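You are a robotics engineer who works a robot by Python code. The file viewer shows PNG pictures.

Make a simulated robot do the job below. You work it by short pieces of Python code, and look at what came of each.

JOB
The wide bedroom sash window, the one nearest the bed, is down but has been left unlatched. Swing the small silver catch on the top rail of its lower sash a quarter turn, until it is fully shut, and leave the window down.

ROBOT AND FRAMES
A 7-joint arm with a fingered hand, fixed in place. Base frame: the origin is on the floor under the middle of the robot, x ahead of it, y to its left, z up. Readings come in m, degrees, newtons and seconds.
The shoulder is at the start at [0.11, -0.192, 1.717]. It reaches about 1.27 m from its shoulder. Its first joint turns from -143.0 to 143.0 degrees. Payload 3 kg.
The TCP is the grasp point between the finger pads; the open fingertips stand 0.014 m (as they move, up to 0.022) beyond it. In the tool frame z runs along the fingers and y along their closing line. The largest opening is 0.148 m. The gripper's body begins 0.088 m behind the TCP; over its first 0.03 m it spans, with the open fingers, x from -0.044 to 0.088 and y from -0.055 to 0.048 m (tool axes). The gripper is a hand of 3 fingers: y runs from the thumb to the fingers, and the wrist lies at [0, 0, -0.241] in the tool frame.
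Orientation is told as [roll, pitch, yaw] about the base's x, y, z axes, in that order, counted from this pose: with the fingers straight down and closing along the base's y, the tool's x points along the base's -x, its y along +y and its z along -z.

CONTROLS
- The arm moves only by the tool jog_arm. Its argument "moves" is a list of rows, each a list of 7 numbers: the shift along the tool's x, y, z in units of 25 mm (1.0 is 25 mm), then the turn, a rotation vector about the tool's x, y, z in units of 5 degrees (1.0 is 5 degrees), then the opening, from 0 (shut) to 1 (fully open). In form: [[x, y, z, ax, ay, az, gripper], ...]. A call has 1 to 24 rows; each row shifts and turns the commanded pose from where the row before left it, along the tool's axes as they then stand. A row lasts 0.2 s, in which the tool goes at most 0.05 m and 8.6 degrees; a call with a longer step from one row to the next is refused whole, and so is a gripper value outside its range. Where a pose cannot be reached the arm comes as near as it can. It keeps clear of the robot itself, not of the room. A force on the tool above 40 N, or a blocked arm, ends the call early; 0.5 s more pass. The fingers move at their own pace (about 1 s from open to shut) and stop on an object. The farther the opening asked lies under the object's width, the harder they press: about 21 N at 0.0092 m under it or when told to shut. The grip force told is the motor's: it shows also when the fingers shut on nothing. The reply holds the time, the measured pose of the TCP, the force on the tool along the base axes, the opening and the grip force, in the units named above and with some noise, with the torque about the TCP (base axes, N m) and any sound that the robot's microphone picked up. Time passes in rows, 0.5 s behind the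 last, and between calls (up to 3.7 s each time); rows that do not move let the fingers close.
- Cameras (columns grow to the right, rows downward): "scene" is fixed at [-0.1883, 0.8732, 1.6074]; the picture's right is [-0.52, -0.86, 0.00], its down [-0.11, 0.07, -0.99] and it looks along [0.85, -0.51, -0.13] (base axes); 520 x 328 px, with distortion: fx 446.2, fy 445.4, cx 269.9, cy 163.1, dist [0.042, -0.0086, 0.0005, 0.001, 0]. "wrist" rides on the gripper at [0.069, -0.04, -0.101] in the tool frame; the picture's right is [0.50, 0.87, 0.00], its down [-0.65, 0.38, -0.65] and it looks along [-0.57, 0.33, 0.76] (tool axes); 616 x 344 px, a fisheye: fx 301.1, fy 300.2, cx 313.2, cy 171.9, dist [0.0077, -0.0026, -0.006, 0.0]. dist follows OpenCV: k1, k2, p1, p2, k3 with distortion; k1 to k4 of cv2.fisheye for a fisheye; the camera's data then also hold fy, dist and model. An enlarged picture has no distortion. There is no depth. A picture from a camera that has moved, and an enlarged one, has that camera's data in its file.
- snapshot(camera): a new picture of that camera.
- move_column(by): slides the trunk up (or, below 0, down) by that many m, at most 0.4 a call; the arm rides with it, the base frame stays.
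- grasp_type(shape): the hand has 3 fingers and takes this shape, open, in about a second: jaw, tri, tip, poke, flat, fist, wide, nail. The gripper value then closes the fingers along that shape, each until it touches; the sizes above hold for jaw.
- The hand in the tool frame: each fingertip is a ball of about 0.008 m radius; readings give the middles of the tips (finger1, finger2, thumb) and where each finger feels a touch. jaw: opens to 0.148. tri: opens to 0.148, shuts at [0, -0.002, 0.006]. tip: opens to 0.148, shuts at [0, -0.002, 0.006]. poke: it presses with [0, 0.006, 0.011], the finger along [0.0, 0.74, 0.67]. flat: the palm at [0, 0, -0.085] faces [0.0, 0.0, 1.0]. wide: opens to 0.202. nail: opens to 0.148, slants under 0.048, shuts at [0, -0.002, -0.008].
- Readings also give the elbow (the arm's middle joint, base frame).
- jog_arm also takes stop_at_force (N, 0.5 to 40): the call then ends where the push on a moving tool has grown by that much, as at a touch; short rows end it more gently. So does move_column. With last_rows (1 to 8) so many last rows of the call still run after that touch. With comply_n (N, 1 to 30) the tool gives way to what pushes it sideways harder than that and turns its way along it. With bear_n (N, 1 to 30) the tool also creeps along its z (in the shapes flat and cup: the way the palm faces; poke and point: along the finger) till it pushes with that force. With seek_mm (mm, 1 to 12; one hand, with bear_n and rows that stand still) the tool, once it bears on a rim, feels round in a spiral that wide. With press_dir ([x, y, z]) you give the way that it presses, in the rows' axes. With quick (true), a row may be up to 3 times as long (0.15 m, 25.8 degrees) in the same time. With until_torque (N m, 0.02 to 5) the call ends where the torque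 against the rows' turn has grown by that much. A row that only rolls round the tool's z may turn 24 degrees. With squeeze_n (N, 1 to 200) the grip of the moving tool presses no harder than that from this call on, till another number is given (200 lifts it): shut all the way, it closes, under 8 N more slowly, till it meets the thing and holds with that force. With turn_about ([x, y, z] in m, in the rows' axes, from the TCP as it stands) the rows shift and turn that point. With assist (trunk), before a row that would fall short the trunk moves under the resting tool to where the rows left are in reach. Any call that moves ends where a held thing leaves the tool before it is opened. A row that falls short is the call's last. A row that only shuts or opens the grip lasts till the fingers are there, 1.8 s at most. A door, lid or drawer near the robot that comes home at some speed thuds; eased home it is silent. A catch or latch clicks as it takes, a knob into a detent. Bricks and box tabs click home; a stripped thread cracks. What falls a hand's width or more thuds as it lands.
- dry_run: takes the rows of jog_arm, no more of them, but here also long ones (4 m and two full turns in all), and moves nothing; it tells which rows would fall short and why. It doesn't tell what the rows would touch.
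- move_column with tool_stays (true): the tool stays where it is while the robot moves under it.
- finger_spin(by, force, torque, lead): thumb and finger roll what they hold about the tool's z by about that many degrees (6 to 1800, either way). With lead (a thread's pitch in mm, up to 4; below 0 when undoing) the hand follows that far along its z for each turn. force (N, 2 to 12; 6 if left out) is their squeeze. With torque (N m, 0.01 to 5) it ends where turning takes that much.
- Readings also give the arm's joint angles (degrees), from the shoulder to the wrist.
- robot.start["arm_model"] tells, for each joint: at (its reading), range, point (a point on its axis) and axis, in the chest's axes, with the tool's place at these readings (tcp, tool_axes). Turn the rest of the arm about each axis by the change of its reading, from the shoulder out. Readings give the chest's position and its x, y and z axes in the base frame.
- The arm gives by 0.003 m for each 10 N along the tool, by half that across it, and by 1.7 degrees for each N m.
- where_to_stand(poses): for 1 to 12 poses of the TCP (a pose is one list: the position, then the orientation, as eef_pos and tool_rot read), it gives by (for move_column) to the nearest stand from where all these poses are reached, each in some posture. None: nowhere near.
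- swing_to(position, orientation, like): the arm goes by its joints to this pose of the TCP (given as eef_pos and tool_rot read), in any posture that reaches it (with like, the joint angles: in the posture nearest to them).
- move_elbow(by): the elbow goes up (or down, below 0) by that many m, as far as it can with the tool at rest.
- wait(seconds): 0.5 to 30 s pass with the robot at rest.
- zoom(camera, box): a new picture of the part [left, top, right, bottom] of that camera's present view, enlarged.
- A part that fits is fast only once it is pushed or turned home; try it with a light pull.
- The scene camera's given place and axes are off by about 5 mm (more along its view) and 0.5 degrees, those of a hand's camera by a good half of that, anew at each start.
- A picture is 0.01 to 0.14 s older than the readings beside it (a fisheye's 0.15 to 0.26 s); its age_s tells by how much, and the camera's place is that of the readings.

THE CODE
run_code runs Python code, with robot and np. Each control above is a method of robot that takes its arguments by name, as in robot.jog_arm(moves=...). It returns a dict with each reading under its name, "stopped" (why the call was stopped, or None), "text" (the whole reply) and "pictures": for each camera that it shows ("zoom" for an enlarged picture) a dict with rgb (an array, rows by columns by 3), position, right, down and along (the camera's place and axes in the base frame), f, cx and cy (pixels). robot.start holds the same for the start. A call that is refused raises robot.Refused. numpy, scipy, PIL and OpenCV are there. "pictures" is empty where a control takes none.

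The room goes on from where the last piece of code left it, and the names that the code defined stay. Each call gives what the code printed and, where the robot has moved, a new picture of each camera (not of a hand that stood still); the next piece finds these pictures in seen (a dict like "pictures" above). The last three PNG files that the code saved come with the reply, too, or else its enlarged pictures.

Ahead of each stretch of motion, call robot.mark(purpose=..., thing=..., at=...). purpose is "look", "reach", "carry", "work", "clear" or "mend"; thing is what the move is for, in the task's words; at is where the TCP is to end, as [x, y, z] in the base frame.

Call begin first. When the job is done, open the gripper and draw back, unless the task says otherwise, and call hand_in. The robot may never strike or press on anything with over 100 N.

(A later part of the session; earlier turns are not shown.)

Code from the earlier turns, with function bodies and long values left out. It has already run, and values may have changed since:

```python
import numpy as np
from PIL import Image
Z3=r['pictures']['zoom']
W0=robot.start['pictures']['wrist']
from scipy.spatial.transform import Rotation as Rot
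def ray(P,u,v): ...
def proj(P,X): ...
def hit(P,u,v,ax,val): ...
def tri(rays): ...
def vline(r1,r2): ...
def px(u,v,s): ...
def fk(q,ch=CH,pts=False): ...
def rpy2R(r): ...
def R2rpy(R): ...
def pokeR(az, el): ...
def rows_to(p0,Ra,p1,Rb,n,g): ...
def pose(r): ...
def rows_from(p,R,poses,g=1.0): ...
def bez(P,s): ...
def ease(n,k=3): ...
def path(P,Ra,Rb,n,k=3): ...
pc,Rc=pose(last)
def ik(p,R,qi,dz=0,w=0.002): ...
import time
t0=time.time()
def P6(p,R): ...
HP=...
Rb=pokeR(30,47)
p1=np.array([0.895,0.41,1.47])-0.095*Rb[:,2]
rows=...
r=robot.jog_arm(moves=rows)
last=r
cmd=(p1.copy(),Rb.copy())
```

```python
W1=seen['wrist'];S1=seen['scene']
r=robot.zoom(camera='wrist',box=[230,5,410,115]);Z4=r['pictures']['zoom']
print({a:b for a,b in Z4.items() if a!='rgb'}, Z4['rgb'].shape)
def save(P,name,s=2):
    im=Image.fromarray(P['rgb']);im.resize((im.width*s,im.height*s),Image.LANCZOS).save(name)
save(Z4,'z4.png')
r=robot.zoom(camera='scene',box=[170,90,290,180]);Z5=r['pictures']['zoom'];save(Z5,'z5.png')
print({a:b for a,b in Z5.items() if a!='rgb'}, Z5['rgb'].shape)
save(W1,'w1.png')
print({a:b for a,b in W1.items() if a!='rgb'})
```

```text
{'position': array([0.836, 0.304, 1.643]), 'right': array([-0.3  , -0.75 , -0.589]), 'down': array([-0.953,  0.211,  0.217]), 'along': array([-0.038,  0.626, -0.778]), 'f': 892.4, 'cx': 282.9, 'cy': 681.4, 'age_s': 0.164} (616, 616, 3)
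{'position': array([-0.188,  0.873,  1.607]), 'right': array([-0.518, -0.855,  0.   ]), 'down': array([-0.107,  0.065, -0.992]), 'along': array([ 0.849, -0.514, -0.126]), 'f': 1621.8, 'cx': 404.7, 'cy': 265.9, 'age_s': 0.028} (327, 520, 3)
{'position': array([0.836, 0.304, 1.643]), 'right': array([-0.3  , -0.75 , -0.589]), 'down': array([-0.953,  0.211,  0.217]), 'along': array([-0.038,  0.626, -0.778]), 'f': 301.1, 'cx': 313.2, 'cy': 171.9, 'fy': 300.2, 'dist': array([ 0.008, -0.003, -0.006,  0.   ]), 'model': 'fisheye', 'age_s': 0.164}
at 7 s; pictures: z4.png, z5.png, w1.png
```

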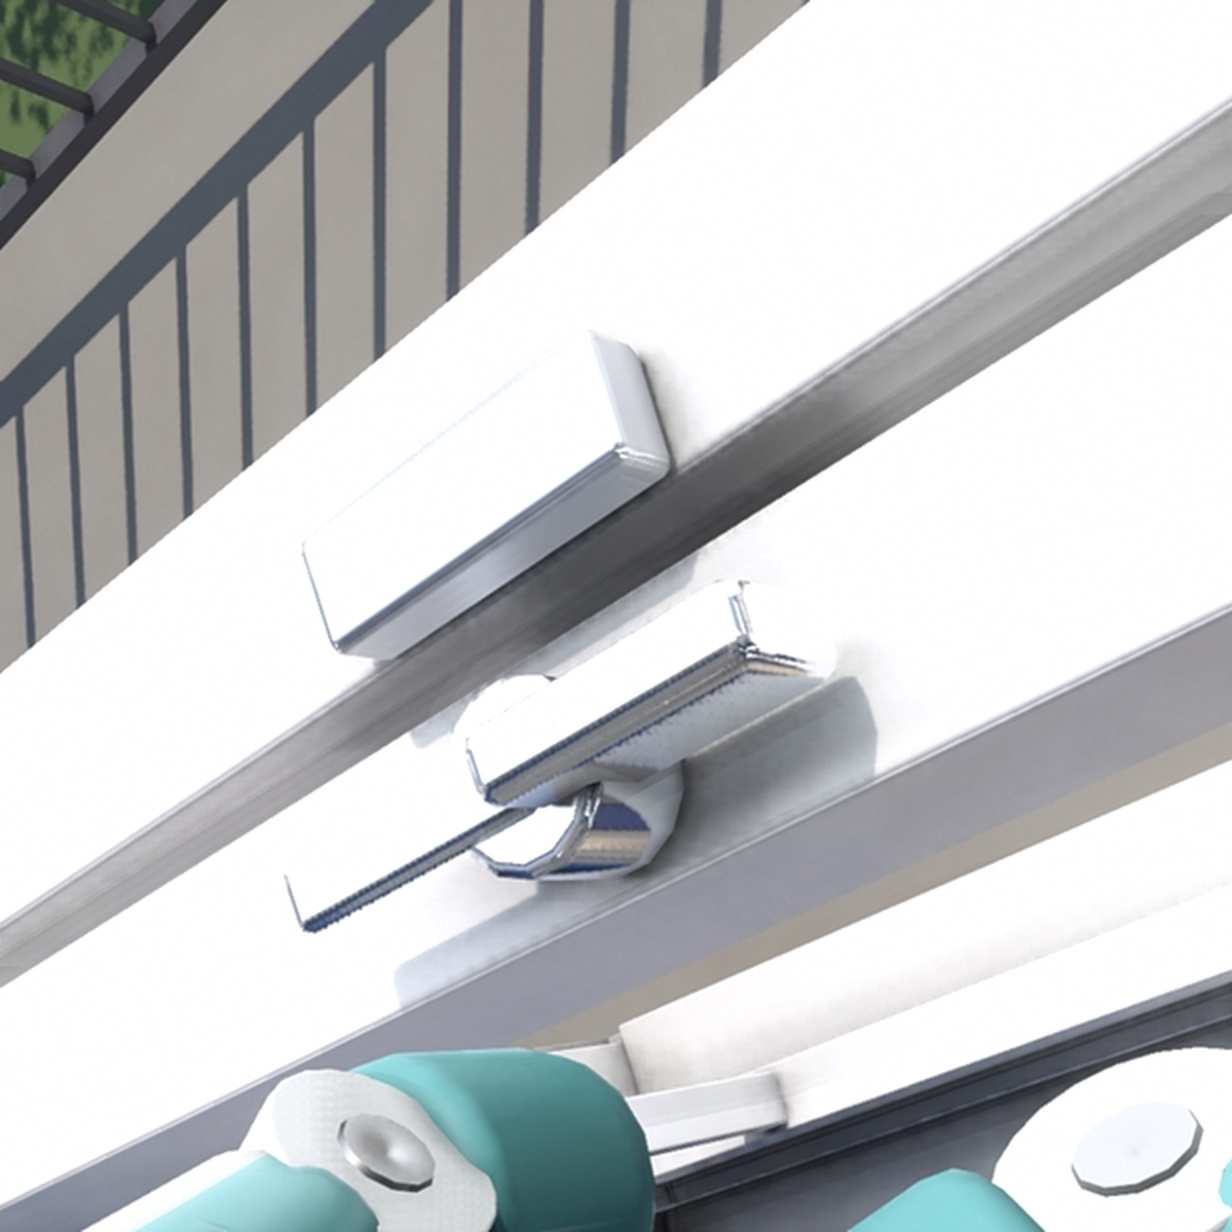

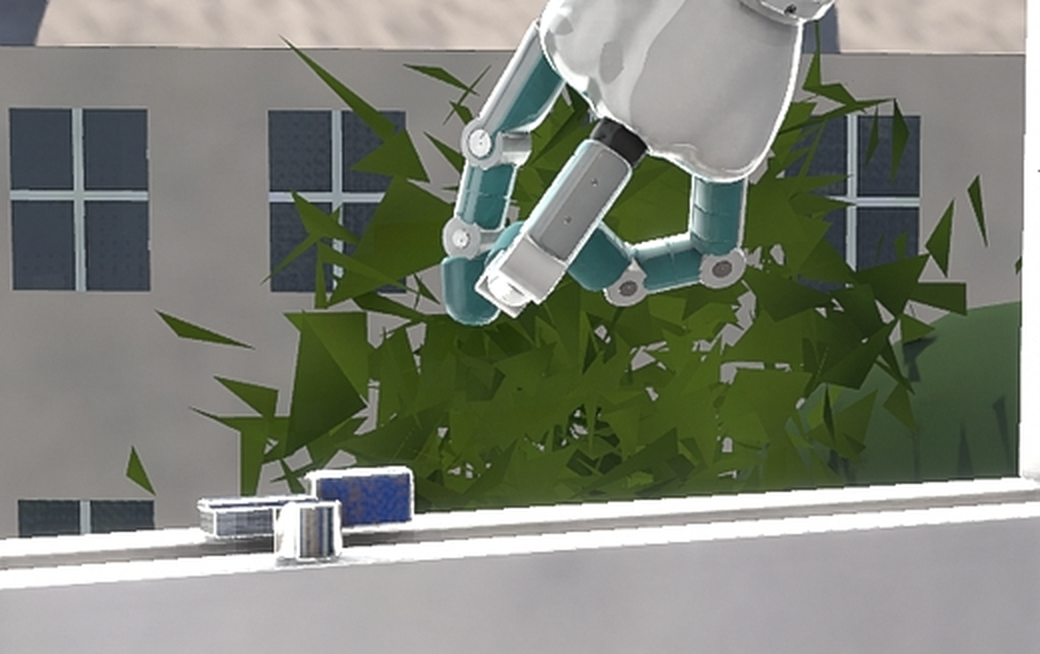

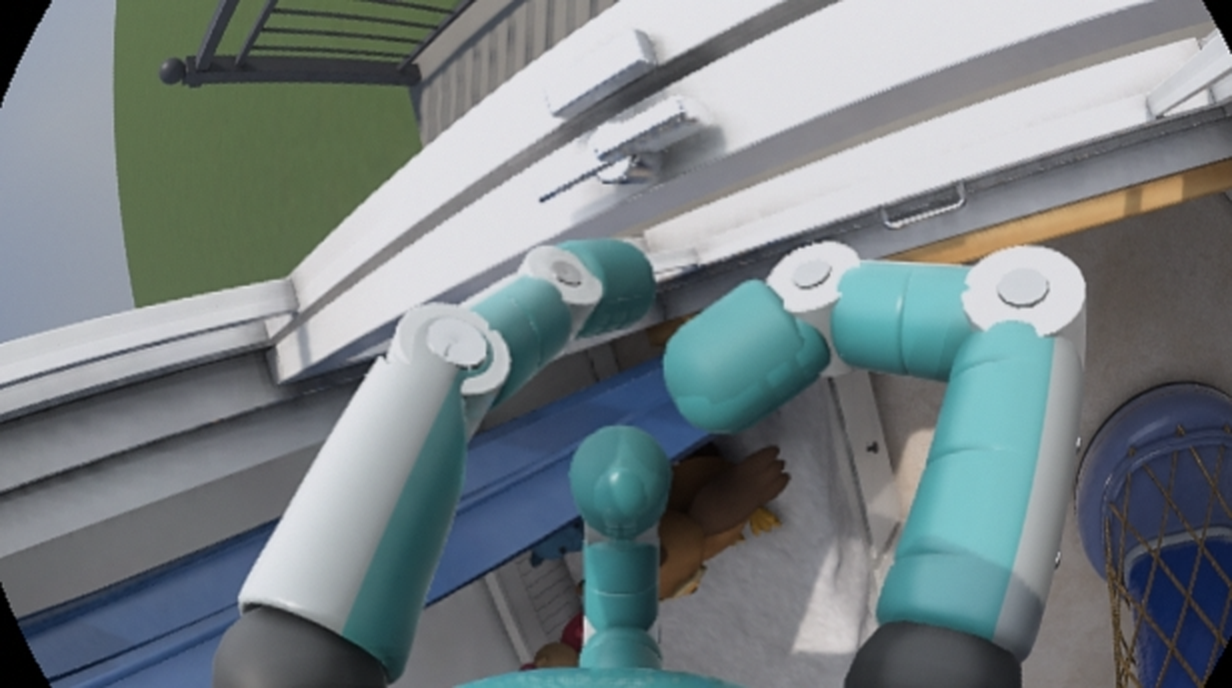

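```python
pc,Rc=pose(r) if 'eef_pos' in r else pose(last)
print(r['text'])
tips=np.array(last['fingertips']);pc,Rc=pose(last)
tipw=pc+Rc@tips[2];print('thumb',tipw,'proj Z5',proj(Z5,tipw)*2+.5,'proj W1',proj(W1,tipw)*2+.5, proj(Z4,tipw)*2+.5)
for t in tips[:2]: print(proj(Z5,pc+Rc@t)*2+.5,proj(W1,pc+Rc@t)*2+.5)
F={'lever end top':((745,648),(866,176)),'lever hubend top':((487,795),(541,186)),'tongue tip':((308,928),(180,293)),'keeper left bottom':((385,660),(203,400)),'lever end bottom':((828,676),(868,348))}
for k,(a,b) in F.items():
    print(k,tri([ray(Z4,*px(*a,2)),ray(Z3,*px(*b,2))]))
```

```text
3.63 times; it has an f, cx and cy of its own
thumb [0.84  0.383 1.536] proj Z5 [485.814 327.64 ] proj W1 [641.652 295.585] [ 610.125 1218.147]
[592.079 266.188] [748.893 394.181]
[536.102 271.463] [641.796 493.76 ]
lever end top (array([0.892, 0.388, 1.48 ]), [np.float64(0.0010032207209700473), np.float64(0.0010032207209698905)])
lever hubend top (array([0.892, 0.424, 1.48 ]), [np.float64(0.0018988440729530295), np.float64(0.001898844072953073)])
tongue tip (array([0.892, 0.465, 1.471]), [np.float64(0.001999871786490027), np.float64(0.0019998717864903584)])
keeper left bottom (array([0.923, 0.451, 1.456]), [np.float64(0.001762134734440876), np.float64(0.00176213473444057)])
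lever end bottom (array([0.891, 0.388, 1.462]), [np.float64(0.0008418413788544276), np.float64(0.0008418413788544679)])
at 7 s; pictures: none, as the robot has not moved
```

```python
r=robot.zoom(camera='scene',box=[180,112,270,169]);Z6=r['pictures']['zoom'];save(Z6,'z6.png')
print(proj(Z6,tipw)*2+.5, Z6['f'])
r=robot.zoom(camera='wrist',box=[262,35,366,105]);Z7=r['pictures']['zoom'];save(Z7,'z7.png')
print({a:b for a,b in Z7.items() if a!='rgb'})
```

```text
[523.753 264.532] 2560.9
{'position': array([0.836, 0.304, 1.643]), 'right': array([-0.3  , -0.75 , -0.589]), 'down': array([-0.953,  0.211,  0.217]), 'along': array([-0.038,  0.626, -0.778]), 'f': 1643.4, 'cx': 303.1, 'cy': 900.7, 'age_s': 0.164}
at 7 s; pictures: z6.png, z7.png
```

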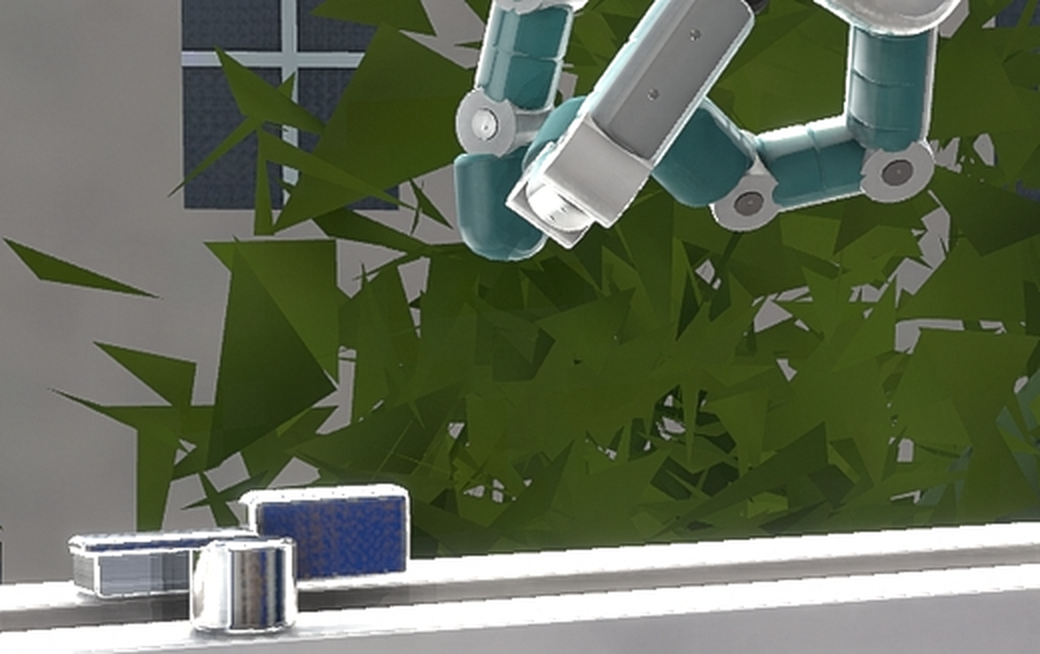

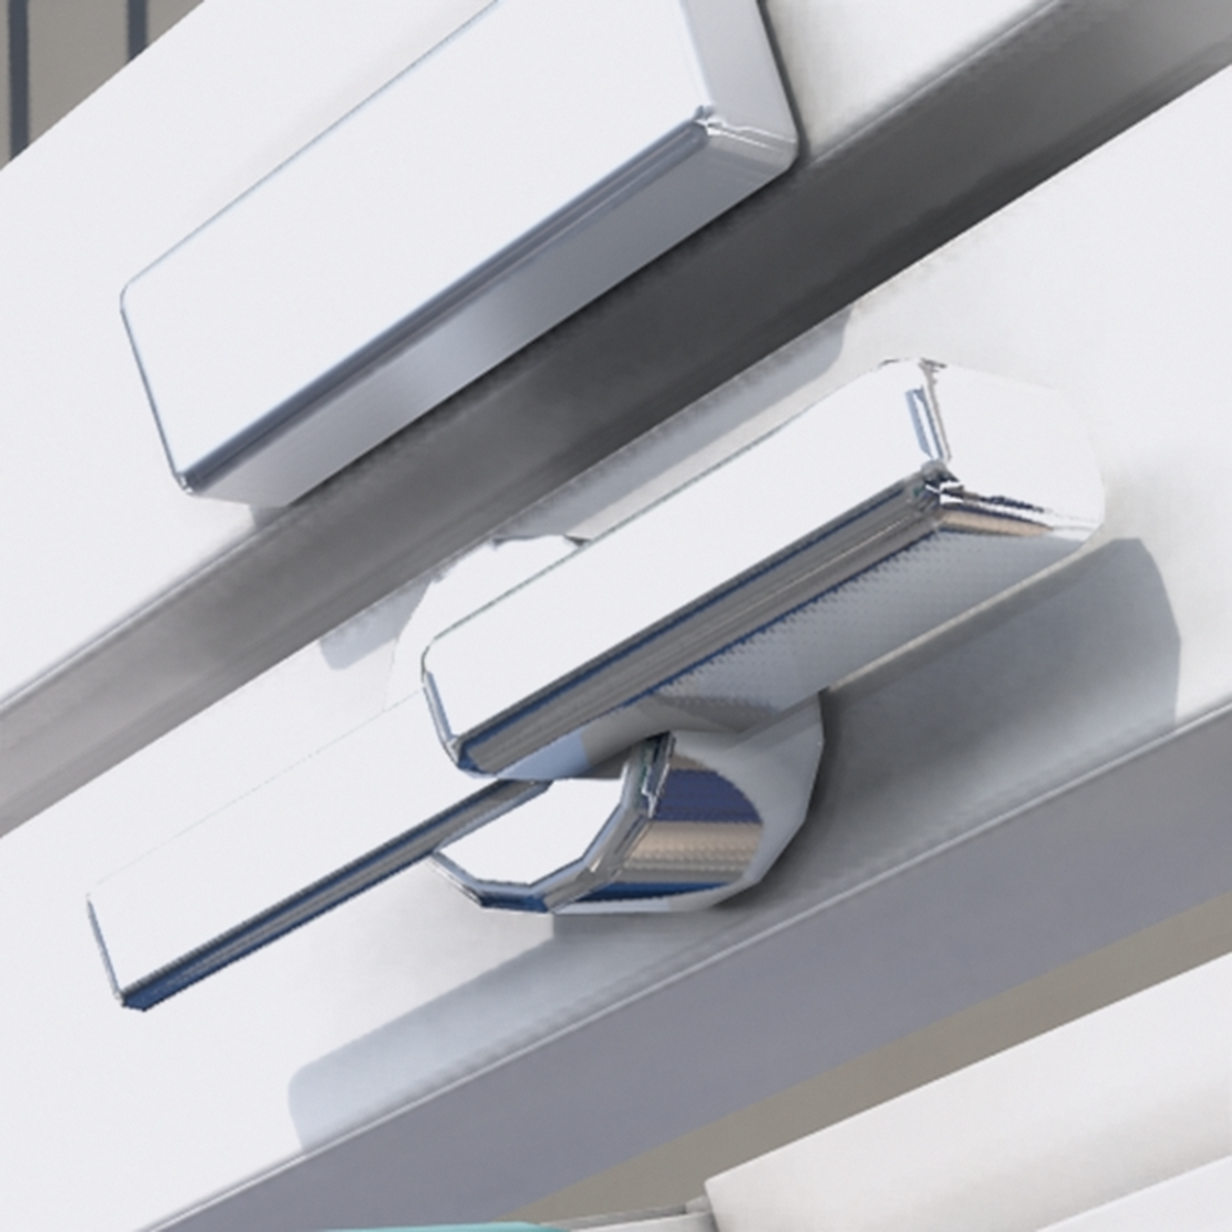

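```python
r=robot.snapshot(camera='wrist');print(r.keys());print(r['text'])
W2=r['pictures']['wrist']
np.set_printoptions(precision=4,suppress=True,linewidth=160)
def tool_from_cam(W):
    C0=np.array([W0['right'],W0['down'],W0['along']]).T
    p0,Ra=pose(robot.start)
    Ct=Ra.T@C0;ot=Ra.T@(W0['position']-p0)
    C=np.array([W['right'],W['down'],W['along']]).T
    R=Rot.from_matrix(C@Ct.T).as_matrix()
    return W['position']-R@ot,R,ot
for W in (W1,W2,Z4,Z7):
    p,R,ot=tool_from_cam(W);print(p,R2rpy(R),ot,W['position'])
p,R,_=tool_from_cam(W1)
for t in tips: print(proj(W1,p+R@t)*2+.5, proj(Z6,p+R@t)*2+.5)
print(cmd[0],R2rpy(cmd[1]),pose(last)[0])
```

```text
dict_keys(['stopped', 'text', 'taken', 'pictures'])
taken
[0.8385 0.3844 1.5425] [-43.1346   0.3913 119.6865] [ 0.0691 -0.0381 -0.1021] [0.8359 0.3042 1.6435]
[0.8385 0.3844 1.5425] [-43.1346   0.3913 119.6865] [ 0.0691 -0.0381 -0.1021] [0.8359 0.3042 1.6435]
[0.8385 0.3844 1.5425] [-43.1346   0.3913 119.6865] [ 0.0691 -0.0381 -0.1021] [0.8359 0.3042 1.6435]
[0.8385 0.3844 1.5425] [-43.1346   0.3913 119.6865] [ 0.0691 -0.0381 -0.1021] [0.8359 0.3042 1.6435]
[720.4349 390.026 ] [672.3795 157.0524]
[618.5966 489.8769] [583.655  165.6346]
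[620.2375 292.4717] [504.5667 254.0414]
[0.8389 0.3776 1.5395] [-43.   0. 120.] [0.8364 0.3808 1.5402]
at 7 s; pictures: none, as the robot has not moved
```

```python
r=robot.wait(seconds=0.5);print(r['text']);last=r
W3=robot.snapshot(camera='wrist')['pictures']['wrist']
print(W3['position'],tool_from_cam(W3)[0])
p,R=pose(r);print(R.T@(W3['position']-p))
```

```text
t: 7.4
eef_pos: [0.8365, 0.3807, 1.5402]
tool_rot: [-43.0, 0.3, 119.7]
wrist_force: [-0.3, 0.2, 0.8]
mean force: [-0.4, -0.25, 0.0]
ft_torque: [-0.02, 0.03, -0.01]
finger_gap: 0.0003
gripper_force: 0.1
shape: poke
fingertips: [[0.0161, 0.0102, -0.033], [-0.0177, 0.01, -0.0323], [0.0002, -0.0001, 0.006]]
joint angles: [-1.6, 30.5, -28.0, 11.0, -18.0, -31.7, -159.9]
elbow: [0.5266, 0.1016, 1.6178]
trunk travel left (down, up): [-0.835, 0.055]
chest position: [0.003, -0.0008, 1.6282]
chest axes: [[1.0, 0.0, -0.002], [0.0, 1.0, 0.0001], [0.002, -0.0001, 1.0]]
[0.836  0.3041 1.6434] [0.8386 0.3843 1.5424]
[ 0.0668 -0.0421 -0.1014]
at 7 s; pictures: scene, wrist
```

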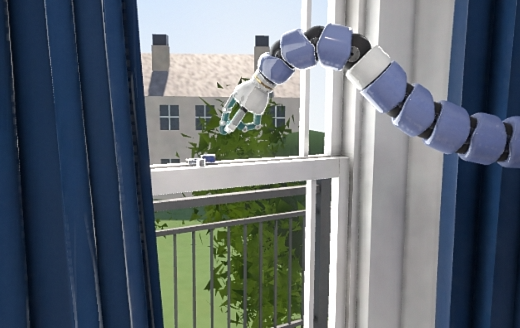

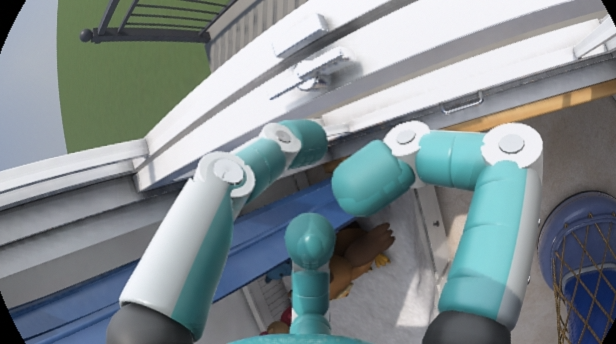

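```python
r=robot.zoom(camera='wrist',box=[255,100,355,200]);Z8=r['pictures']['zoom']
pcam,Rcam,_=tool_from_cam(W3)
from PIL import ImageDraw
def overlay(P,name,pts,s=2,rad=None):
    im=Image.fromarray(P['rgb']);im=im.resize((im.width*s,im.height*s),Image.LANCZOS);d=ImageDraw.Draw(im)
    for X in pts:
        u=(proj(P,X)+.5)*s-.5
        rr=4 if rad is None else rad*P['f']*s/((np.array(X)-P['position'])@P['along'])
        d.ellipse([u[0]-rr,u[1]-rr,u[0]+rr,u[1]+rr],outline=(255,0,0),width=2)
    im.save(name)
tw=[pcam+Rcam@t for t in tips]
overlay(Z8,'z8.png',tw,rad=0.008)
r=robot.zoom(camera='scene',box=[210,115,252,142]);Z9=r['pictures']['zoom']
overlay(Z9,'z9.png',tw,rad=0.008)
print(tw[2],proj(Z8,tw[2])*2+.5,proj(Z9,tw[2])*2+.5,Z8['f'],Z9['f'])
```

```text
[0.8423 0.3862 1.5381] [678.2972 578.2997] [342.3296 463.7708] 1800.0 5396.0
at 7 s; pictures: z8.png, z9.png
```

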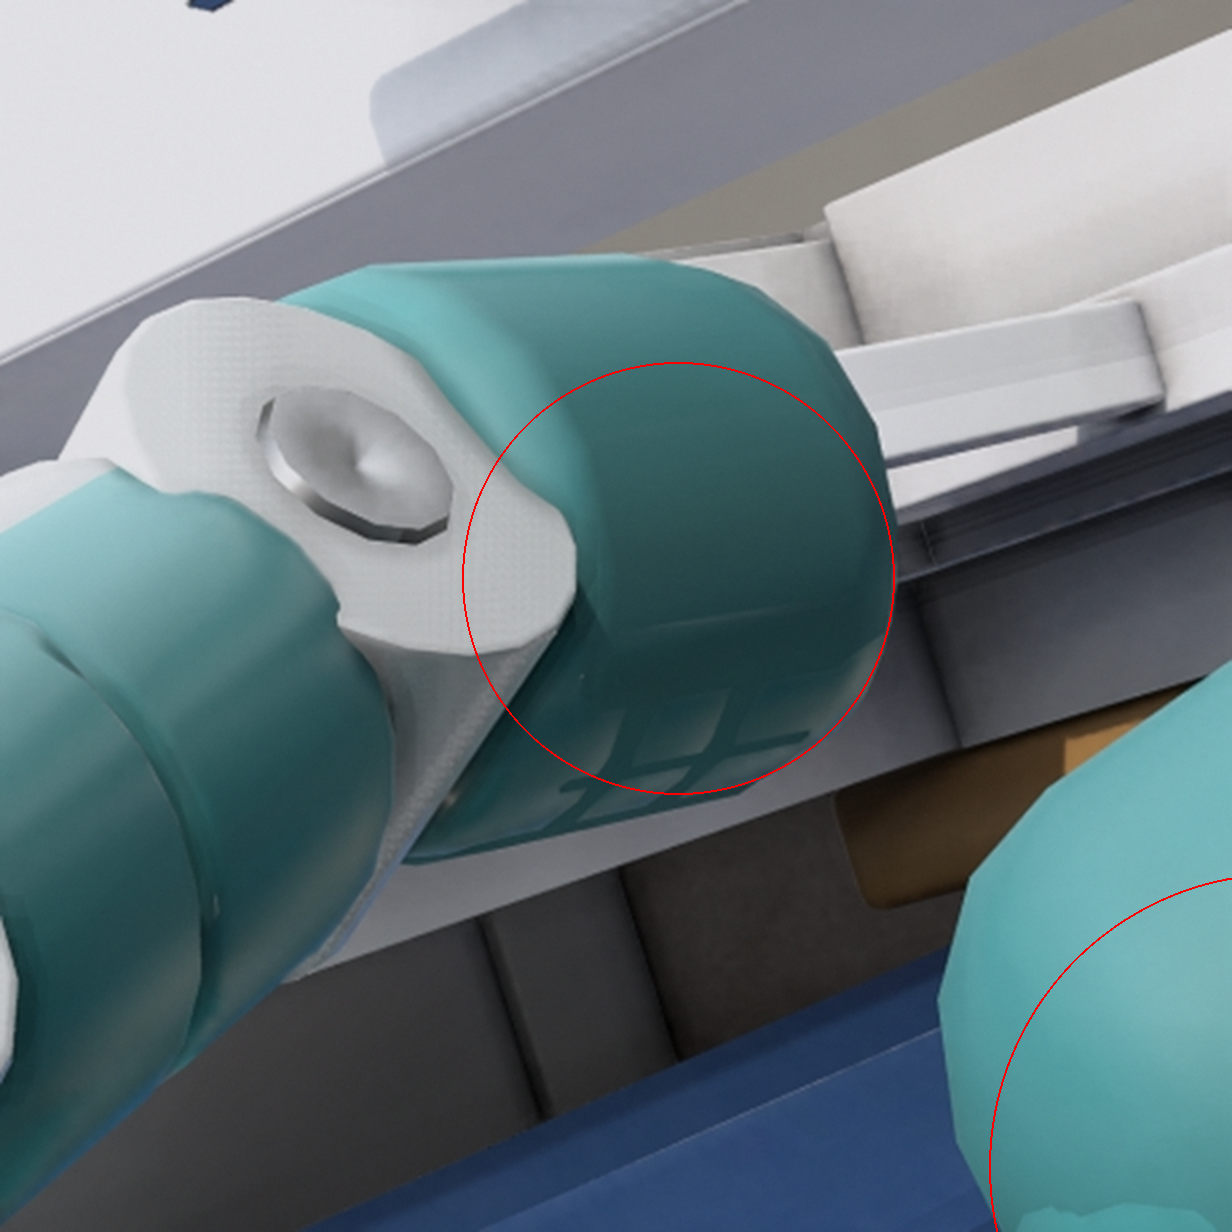

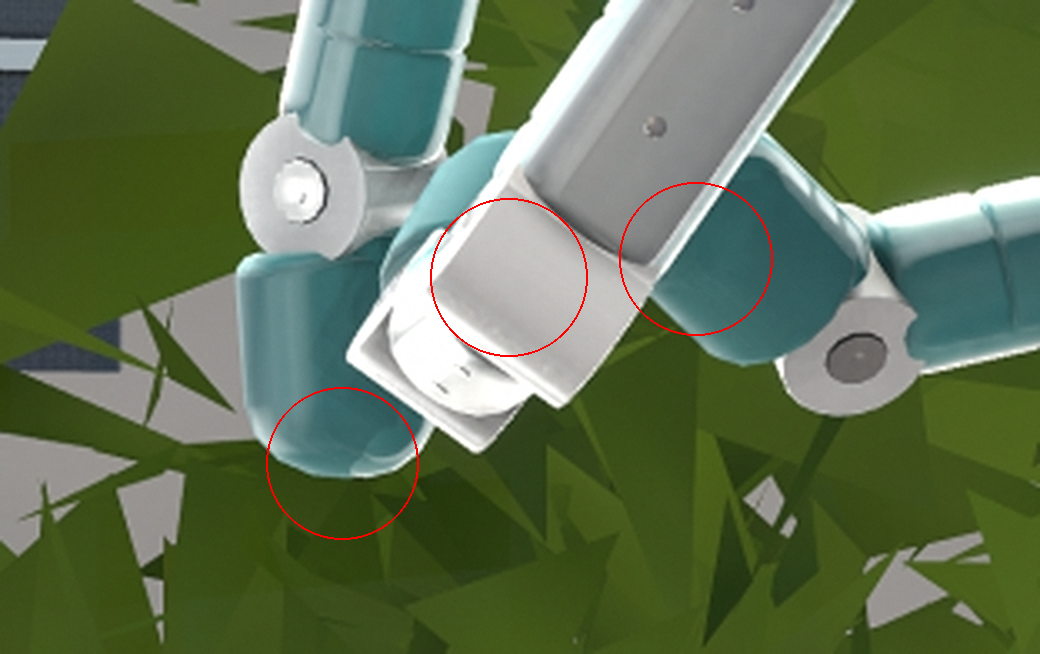

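```python
Xt,e=tri([ray(Z8,*px(655,530,2)),ray(Z9,*px(338,401,2))]);print('thumb by cams',Xt,e,'camframe',tw[2])
pc,Rc=pose(last);tr=pc+Rc@tips[2];print('thumb by reading',tr)
# correct each camera by a small turn (scene) / shift (wrist) so that the thumb fits its reading
def rayS(P,u,v):
    o,d=ray(P,u,v);d0=ray(Z9,*px(338,401,2))[1];d1=(tr-o)/np.linalg.norm(tr-o)
    return o,Rot.from_rotvec(np.cross(d0,d1)).apply(d)
o_,d_=ray(Z8,*px(655,530,2));dist_=np.linalg.norm(tw[2]-o_);wsh=tr-(o_+d_*dist_);print('wrist shift',wsh)
def rayW(P,u,v):
    o,d=ray(P,u,v);return o+wsh,d
F={'lever end top near':((938,497),(866,182)),'lever hubend top near':((465,757),(543,190)),'tongue tip':((132,1002),(180,293)),'keeper left bottom':((280,508),(203,400)),'lever end bottom':((1098,525),(868,346)),'lever hubend top far':((425,660),(514,190))}
for k,(a,b) in F.items():
    print(k,tri([rayW(Z7,*px(*a,2)),rayS(Z3,*px(*b,2))]))
def hz(rr,z): o,d=rr;return o+d*(z-o[2])/d[2]
for z in [1.468,1.470,1.472]:
    print(z,[hz(rayW(Z7,*px(*a,2)),z) for a in [(938,480),(912,362),(462,748),(428,655)]])
```

```text
thumb by cams [0.8445 0.3841 1.5436] [np.float64(0.00158267289509067), np.float64(0.0015826728950908975)] camframe [0.8423 0.3862 1.5381]
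thumb by reading [0.8402 0.3826 1.5359]
wrist shift [-0.004  -0.0038 -0.0025]
lever end top near (array([0.8885, 0.3857, 1.4712]), [np.float64(0.0005675144175288205), np.float64(0.0005675144175289676)])
lever hubend top near (array([0.8889, 0.422 , 1.4721]), [np.float64(8.03919501839696e-06), np.float64(8.039195018461087e-06)])
tongue tip (array([0.8881, 0.4627, 1.4639]), [np.float64(4.325693166600576e-05), np.float64(4.3256931666488404e-05)])
keeper left bottom (array([0.9197, 0.4484, 1.4481]), [np.float64(2.0456543083715126e-05), np.float64(2.0456543083609698e-05)])
lever end bottom (array([0.8884, 0.3855, 1.4533]), [np.float64(0.0002509271114319726), np.float64(0.0002509271114317994)])
lever hubend top far (array([0.8955, 0.4227, 1.4717]), [np.float64(0.00025499131834136877), np.float64(0.0002549913183411511)])
1.468 [array([0.8907, 0.3875, 1.468 ]), array([0.8974, 0.3869, 1.468 ]), array([0.8909, 0.425 , 1.468 ]), array([0.8972, 0.4253, 1.468 ])]
1.47 [array([0.8901, 0.3865, 1.47  ]), array([0.8966, 0.3859, 1.47  ]), array([0.8902, 0.4235, 1.47  ]), array([0.8965, 0.4239, 1.47  ])]
1.472 [array([0.8894, 0.3855, 1.472 ]), array([0.8958, 0.3849, 1.472 ]), array([0.8895, 0.4221, 1.472 ]), array([0.8957, 0.4224, 1.472 ])]
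at 7 s; pictures: none, as the robot has not moved
```

```python
print('keeper right',hz(rayW(Z7,*px(795,162,2)),1.448),tri([rayW(Z7,*px(190,487,2)),rayS(Z3,*px(203,305,2))]))
print('upper rail back edge',[hz(rayW(Z4,*px(*a,2)),1.448) for a in [(800,3),(400,342),(5,668)]])
print('lower rail front edge',[hz(rayW(Z4,*px(*a,2)),1.442) for a in [(1228,608),(650,895),(5,1197)]])
HUB=np.array([0.8925,0.4235])
pc,Rc=pose(last);toff=Rc@np.array(last['fingertips'][2])
T1=np.array([0.910,0.393,1.492])
PP=path([pc,pc+[0.03,0.005,-0.005],T1-toff+[-0.008,0,0.022],T1-toff],Rc,Rc,8,2)
rows=rows_from(pc,Rc,PP)
print([ (p+toff).round(3) for p,_ in PP])
d=robot.dry_run(moves=rows+rows_from(T1-toff,Rc,[(T1-toff-[0,0,0.03],Rc)]));print(d['text'])
if d['text'].startswith('every row'):
    robot.mark(purpose='reach',thing='silver catch on the lower sash',at=[float(x) for x in T1-toff-[0,0,0.028]])
    r=robot.jog_arm(moves=rows);last=r;print(r['text'])
    p,R=pose(r);print('thumb',p+R@np.array(r['fingertips'][2]))
    Za=robot.zoom(camera='wrist',box=[230,60,400,220])['pictures']['zoom'];save(Za,'za.png')
    Zb=robot.zoom(camera='scene',box=[175,130,245,174])['pictures']['zoom'];save(Zb,'zb.png')
```

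```text
keeper right [0.9199 0.4007 1.448 ] (array([0.9201, 0.4479, 1.4582]), [np.float64(0.00010878115623555801), np.float64(0.00010878115623584196)])
upper rail back edge [array([0.9545, 0.3698, 1.448 ]), array([0.9537, 0.4315, 1.448 ]), array([0.9536, 0.5226, 1.448 ])]
lower rail front edge [array([0.8782, 0.3478, 1.442 ]), array([0.8775, 0.424 , 1.442 ]), array([0.8789, 0.5738, 1.442 ])]
[array([0.845, 0.383, 1.535]), array([0.856, 0.385, 1.532]), array([0.868, 0.387, 1.528]), array([0.88 , 0.389, 1.522]), array([0.892, 0.391, 1.515]), array([0.902, 0.392, 1.506]), array([0.908, 0.393, 1.497]), array([0.91 , 0.393, 1.492])]
every row is in reach
fingertips at the last pose, as now bent (base frame): [[0.888, 0.362, 1.484], [0.872, 0.391, 1.483], [0.909, 0.392, 1.462]]
t: 10.1
eef_pos: [0.9054, 0.39, 1.4959]
tool_rot: [-43.0, 0.3, 119.7]
wrist_force: [-0.4, 0.1, -0.6]
ft_torque: [0.0, 0.01, 0.03]
finger_gap: 0.0003
gripper_force: 0.0
shape: poke
fingertips: [[0.0161, 0.0102, -0.033], [-0.0177, 0.01, -0.0323], [0.0002, -0.0001, 0.006]]
joint angles: [-6.2, 33.6, -21.5, 4.9, -7.8, -25.7, -159.4]
elbow: [0.5673, 0.1035, 1.6332]
joints allow a turn about the tool's z of: [350.0, -10.0]
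trunk travel left (down, up): [-0.835, 0.055]
chest position: [0.003, -0.0004, 1.6184]
chest axes: [[1.0, 0.0, -0.0021], [0.0, 1.0, 0.0], [0.0021, 0.0, 1.0]]
thumb [0.9091 0.3919 1.4916]
at 10 s; pictures: scene, wrist, za.png, zb.png
```

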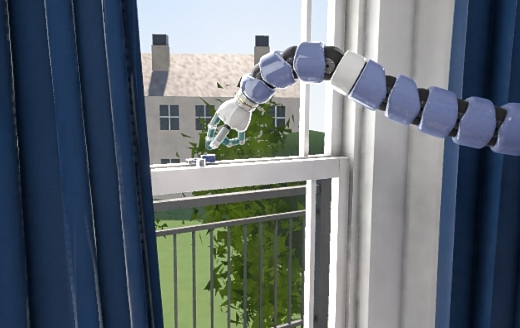

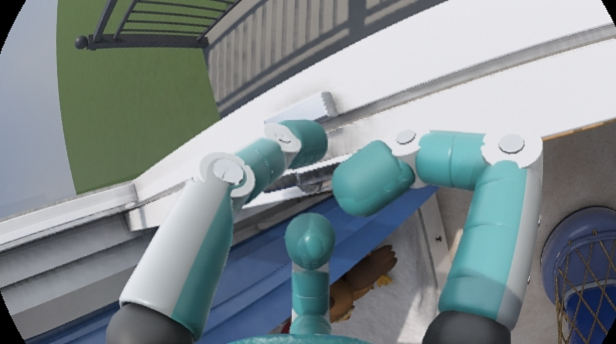

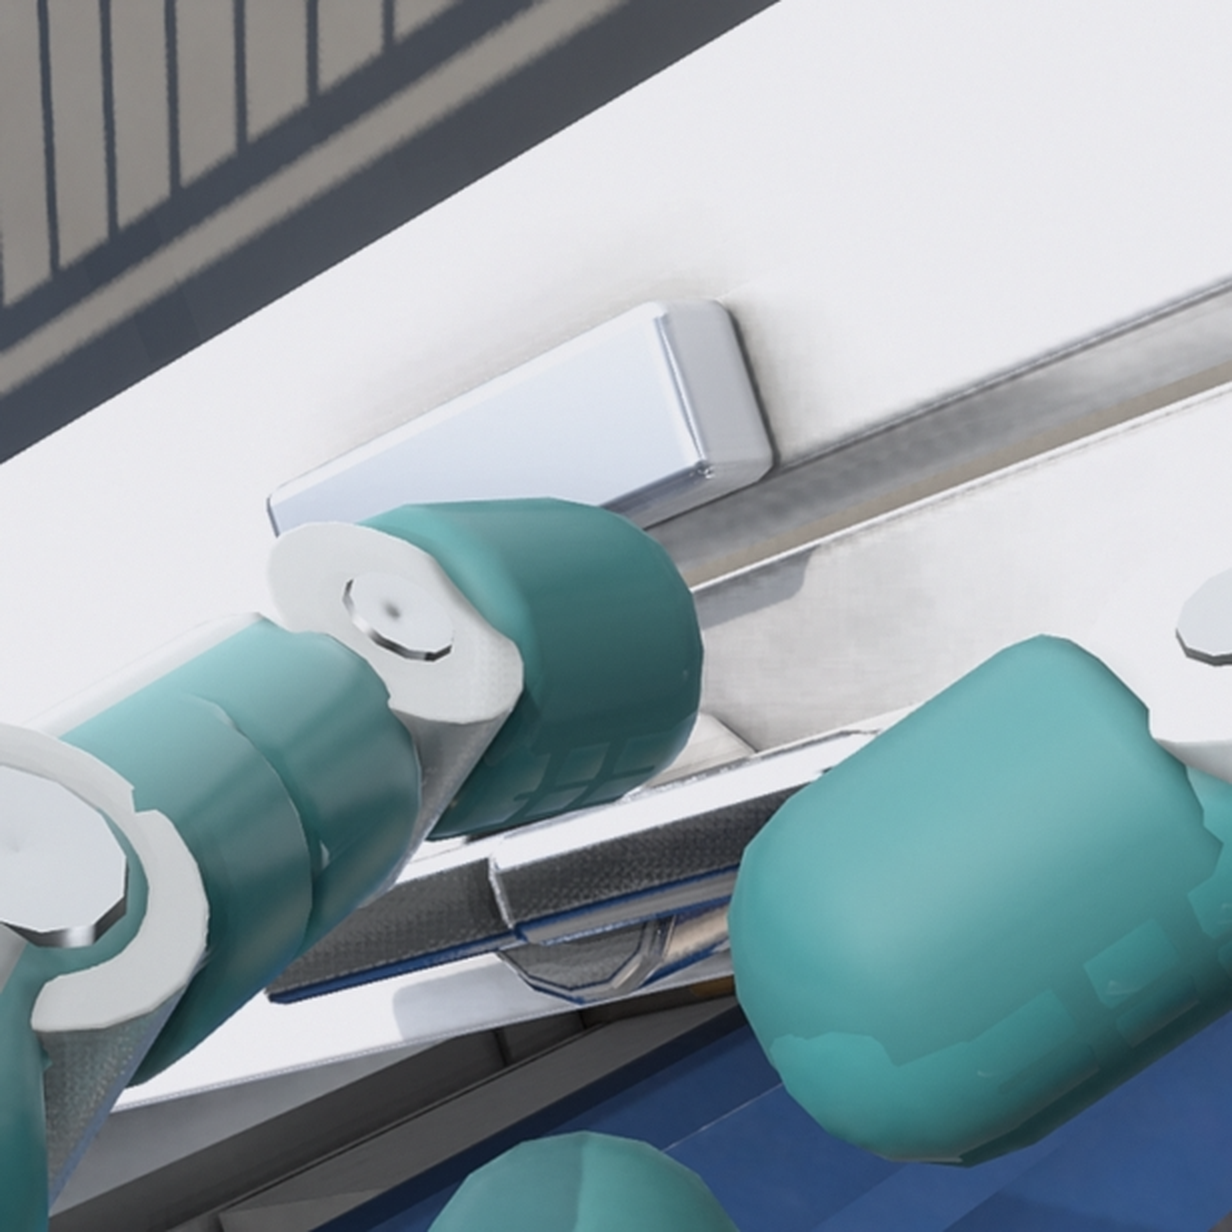

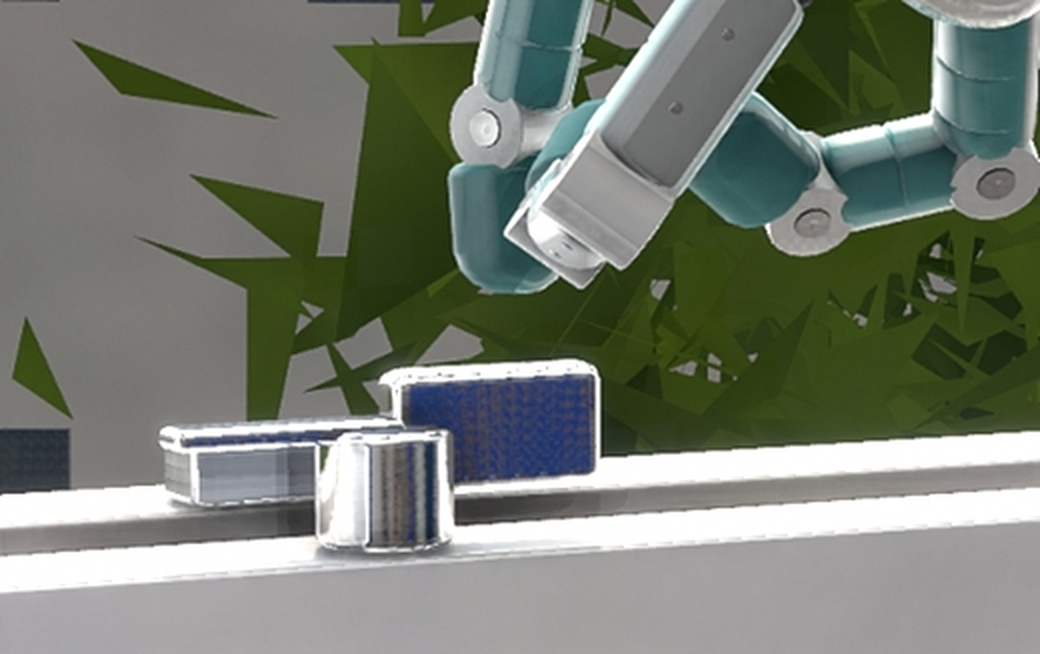

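```python
pc,Rc=pose(last);toff=Rc@np.array(last['fingertips'][2]);th=pc+toff
print('cam in tool',Rc.T@(Za['position']-pc))
print('lever hubend near',hz(rayW(Za,*px(515,928,2)),1.472),' far',hz(rayW(Za,*px(492,862,2)),1.472))
print('tongue tip',hz(rayW(Za,*px(272,998,2)),1.4639))
print('keeper right bottom',hz(rayW(Za,*px(775,470,2)),1.448))
print('lever end far bottom?',hz(rayW(Za,*px(862,730,2)),1.472))
o,d=rayS(Zb,*px(508,248,2));print('thumb by scene',o+d*(th[0]-o[0])/d[0],th)
o,d=rayW(Za,*px(570,648,2));print('thumb by wrist',o+d*np.linalg.norm(th-o))
```

```text
cam in tool [ 0.0683 -0.0406 -0.1018]
lever hubend near [0.8907 0.419  1.472 ]  far [0.8965 0.4192 1.472 ]
tongue tip [0.8895 0.4595 1.4639]
keeper right bottom [0.9205 0.3968 1.448 ]
lever end far bottom? [0.898  0.3819 1.472 ]
thumb by scene [0.9091 0.3923 1.492 ] [0.9091 0.3919 1.4916]
thumb by wrist [0.9091 0.3903 1.4903]
at 10 s; pictures: none, as the robot has not moved
```

```python
HUB=np.array([0.893,0.4225])
def arc(phi,r=0.030,off=0.0128,z=1.464):
    a=np.radians(phi);u=np.array([-np.sin(a),-np.cos(a)]);n=np.array([-np.cos(a),np.sin(a)])
    return np.r_[HUB+r*u-off*n,z]
T=[np.array([0.9095,0.3922,z]) for z in [1.488,1.483,1.478,1.473,1.468]]+[np.array([0.9085,0.3923,1.4648])]
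T+=[arc(a) for a in [1,7,14,22,30,38,46,54,62,69,75,80]]
rows=rows_from(pc,Rc,[(t-toff,Rc) for t in T])
d=robot.dry_run(moves=rows);print(d['text'])
if d['text'].startswith('every row'):
    robot.mark(purpose='work',thing='silver catch on the lower sash',at=[float(x) for x in arc(90)-toff])
    r=robot.jog_arm(moves=rows,stop_at_force=14);last=r;print(r['text'])
    p,R=pose(r);print('thumb',p+R@np.array(r['fingertips'][2]),'aim',T[-1])
    Za=robot.zoom(camera='wrist',box=[220,30,400,210])['pictures']['zoom'];save(Za,'za.png')
    Zb=robot.zoom(camera='scene',box=[175,135,245,179])['pictures']['zoom'];save(Zb,'zb.png')
```

```text
every row is in reach
fingertips at the last pose, as now bent (base frame): [[0.845, 0.374, 1.486], [0.829, 0.403, 1.485], [0.866, 0.405, 1.464]]
t: 14.2
eef_pos: [0.8629, 0.4019, 1.47]
tool_rot: [-43.1, 0.1, 119.6]
wrist_force: [-0.3, -1.0, -0.1]
ft_torque: [0.0, -0.01, 0.0]
finger_gap: 0.0003
gripper_force: 0.1
shape: poke
fingertips: [[0.0161, 0.0102, -0.033], [-0.0177, 0.01, -0.0323], [0.0002, -0.0001, 0.006]]
touch: [-, -, [-0.007, -0.0048, 0.0032]]
joint angles: [-1.0, 32.0, -27.3, 6.7, -13.9, -27.1, -155.6]
elbow: [0.5439, 0.105, 1.5941]
joints allow a turn about the tool's z of: [340.0, -20.0]
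trunk travel left (down, up): [-0.821, 0.069]
chest position: [0.0036, -0.0003, 1.609]
chest axes: [[1.0, 0.0, -0.0021], [0.0, 1.0, 0.0001], [0.0021, -0.0001, 1.0]]
thumb [0.8666 0.4038 1.4657] aim [0.8657 0.4047 1.464 ]
at 14 s; pictures: scene, wrist, za.png, zb.png
```

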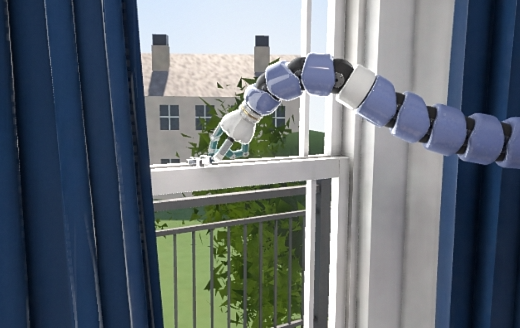

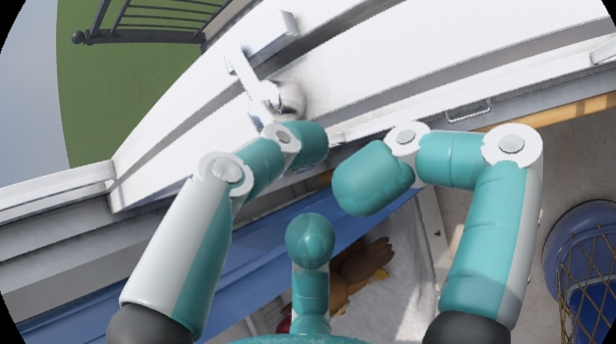

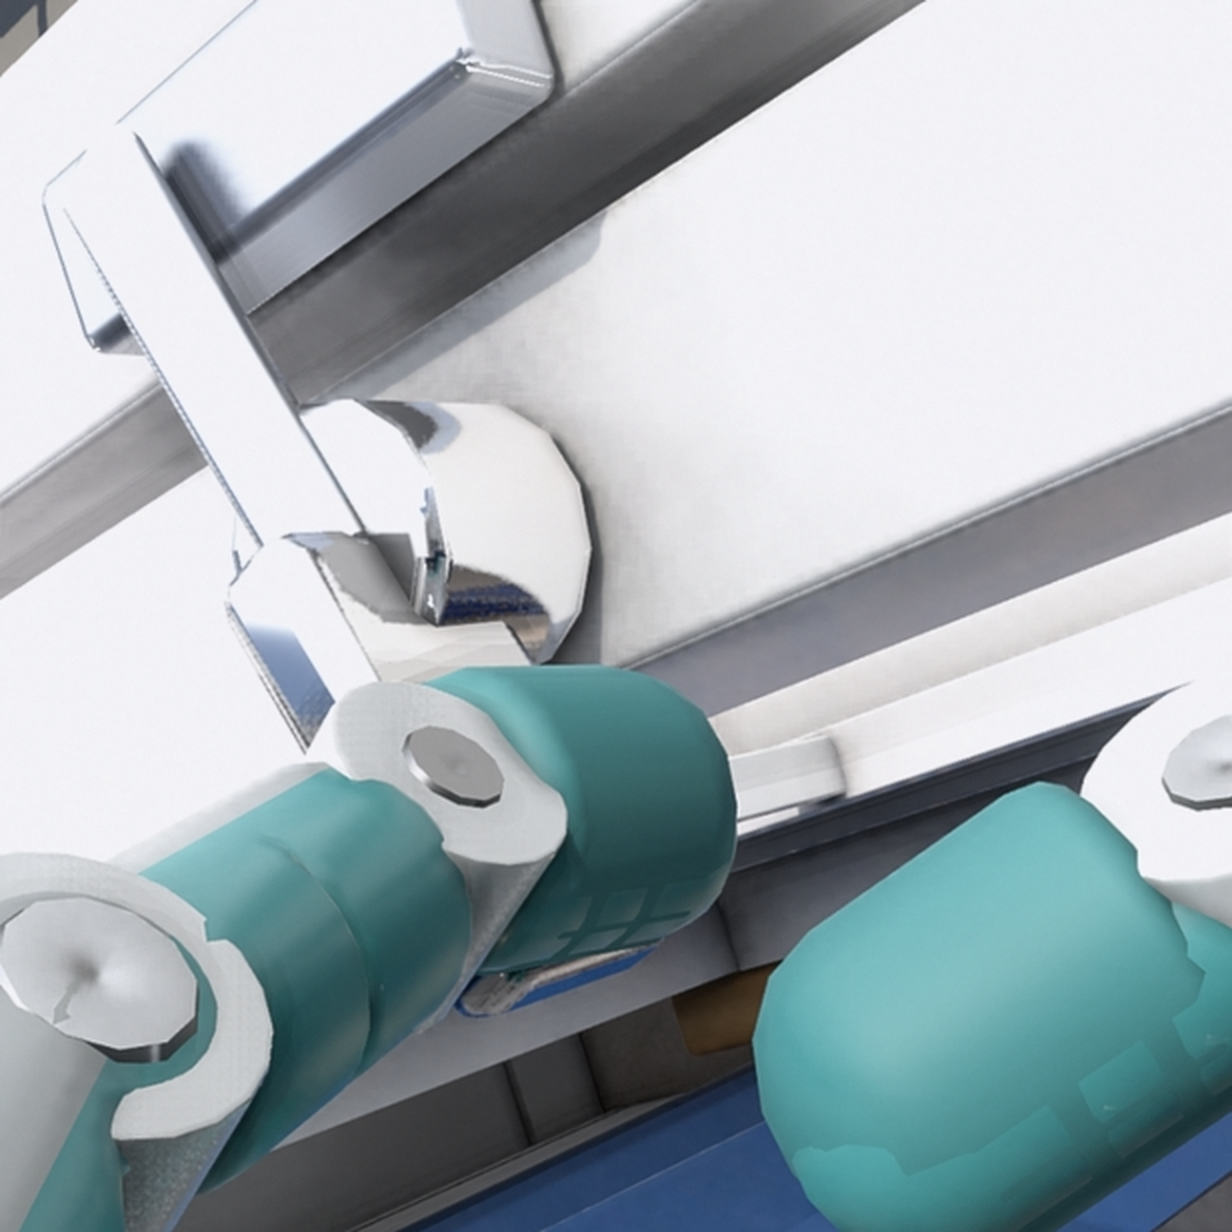

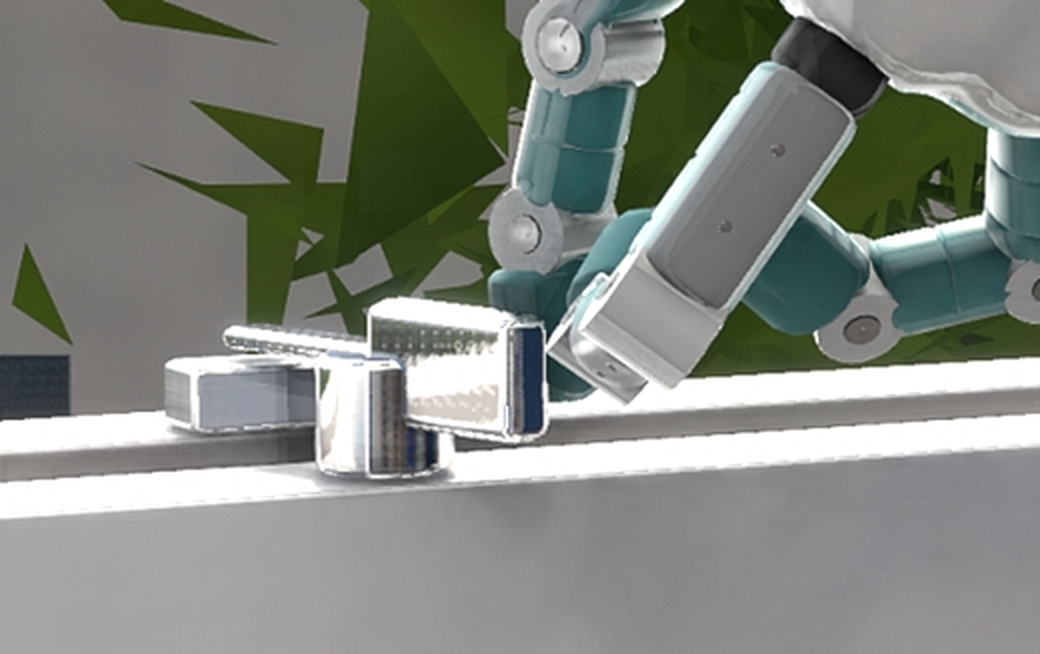

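```python
def ang(P,a,b,z):
    A=hz(rayW(P,*px(*a,2)),z);B=hz(rayW(P,*px(*b,2)),z);return A,B,np.degrees(np.arctan2(*(B-A)[1::-1]))
print(ang(Za,(365,533),(133,133),1.464))
print(ang(Za,(262,545),(65,205),1.464))
print('keeper edge',ang(Za,(465,62),(97,343),1.458))
print('rail edge',ang(Za,(1228,405),(625,668),1.442))
print('initial tongue',ang(Z7,(525,783),(125,995),1.464),'keeper',ang(Z7,(705,118),(185,483),1.458))
```

```text
(array([0.8915, 0.4159, 1.464 ]), array([0.9285, 0.4266, 1.464 ]), np.float64(16.137838263817848))
(array([0.8947, 0.427 , 1.464 ]), array([0.9276, 0.4368, 1.464 ]), np.float64(16.654480249731833))
keeper edge (array([0.9199, 0.3981, 1.458 ]), array([0.9198, 0.4451, 1.458 ]), np.float64(90.09528616258669))
rail edge (array([0.8779, 0.3586, 1.442 ]), array([0.8777, 0.4125, 1.442 ]), np.float64(90.26362862922758))
initial tongue (array([0.8882, 0.4239, 1.464 ]), array([0.8888, 0.463 , 1.464 ]), np.float64(89.17685248624494)) keeper (array([0.9208, 0.4004, 1.458 ]), array([0.9205, 0.4482, 1.458 ]), np.float64(90.36134018524203))
at 14 s; pictures: none, as the robot has not moved
```

```python
pc,Rc=pose(last);toff=Rc@np.array(last['fingertips'][2]);th=pc+toff
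steps=[(-0.0006,0.002),(-0.0011,0.004),(-0.0015,0.0058),(-0.0018,0.0072),(-0.002,0.0083),(-0.0021,0.0093),(-0.0022,0.0102),(-0.0022,0.011),(-0.0022,0.0118),(-0.0022,0.0126),(-0.0022,0.0134)]
rows=rows_from(pc,Rc,[(pc+[a,b,0],Rc) for a,b in steps])
robot.mark(purpose='work',thing='silver catch on the lower sash',at=[float(x) for x in pc+[-0.002,0.01,0]])
r=robot.jog_arm(moves=rows,stop_at_force=5);last=r;print(r['text'],r['stopped'])
p,R=pose(r);print('thumb',p+R@np.array(r['fingertips'][2]))
Za=robot.zoom(camera='wrist',box=[220,20,400,200])['pictures']['zoom'];save(Za,'za.png')
Zb=robot.zoom(camera='scene',box=[175,135,245,179])['pictures']['zoom'];save(Zb,'zb.png')
```

```text
t: 16.8
eef_pos: [0.8621, 0.4102, 1.4699]
tool_rot: [-42.9, 0.2, 119.6]
wrist_force: [0.4, -4.7, -1.2]
ft_torque: [0.0, 0.01, -0.01]
finger_gap: 0.0003
gripper_force: 0.1
shape: poke
fingertips: [[0.0161, 0.0102, -0.033], [-0.0177, 0.01, -0.0323], [0.0005, 0.001, 0.0048]]
touch: [-, -, [-0.006, -0.0086, 0.0037]]
joint angles: [-2.4, 32.4, -26.6, 6.2, -13.2, -26.7, -154.7]
elbow: [0.5408, 0.1094, 1.6018]
joints allow a turn about the tool's z of: [350.0, -20.0]
trunk travel left (down, up): [-0.811, 0.079]
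chest position: [0.0034, -0.0004, 1.6084]
chest axes: [[1.0, 0.0001, -0.0022], [-0.0001, 1.0, 0.0005], [0.0022, -0.0005, 1.0]]
stopped in row 11: the force on the tool changed by as much as was asked; the commanded pose now lies on the row's line, as far along as the tool got stopped in row 11: the force on the tool changed by as much as was asked; the commanded pose now lies on the row's line, as far along as the tool got
thumb [0.8646 0.411  1.4657]
at 17 s; pictures: scene, wrist, za.png, zb.png
```

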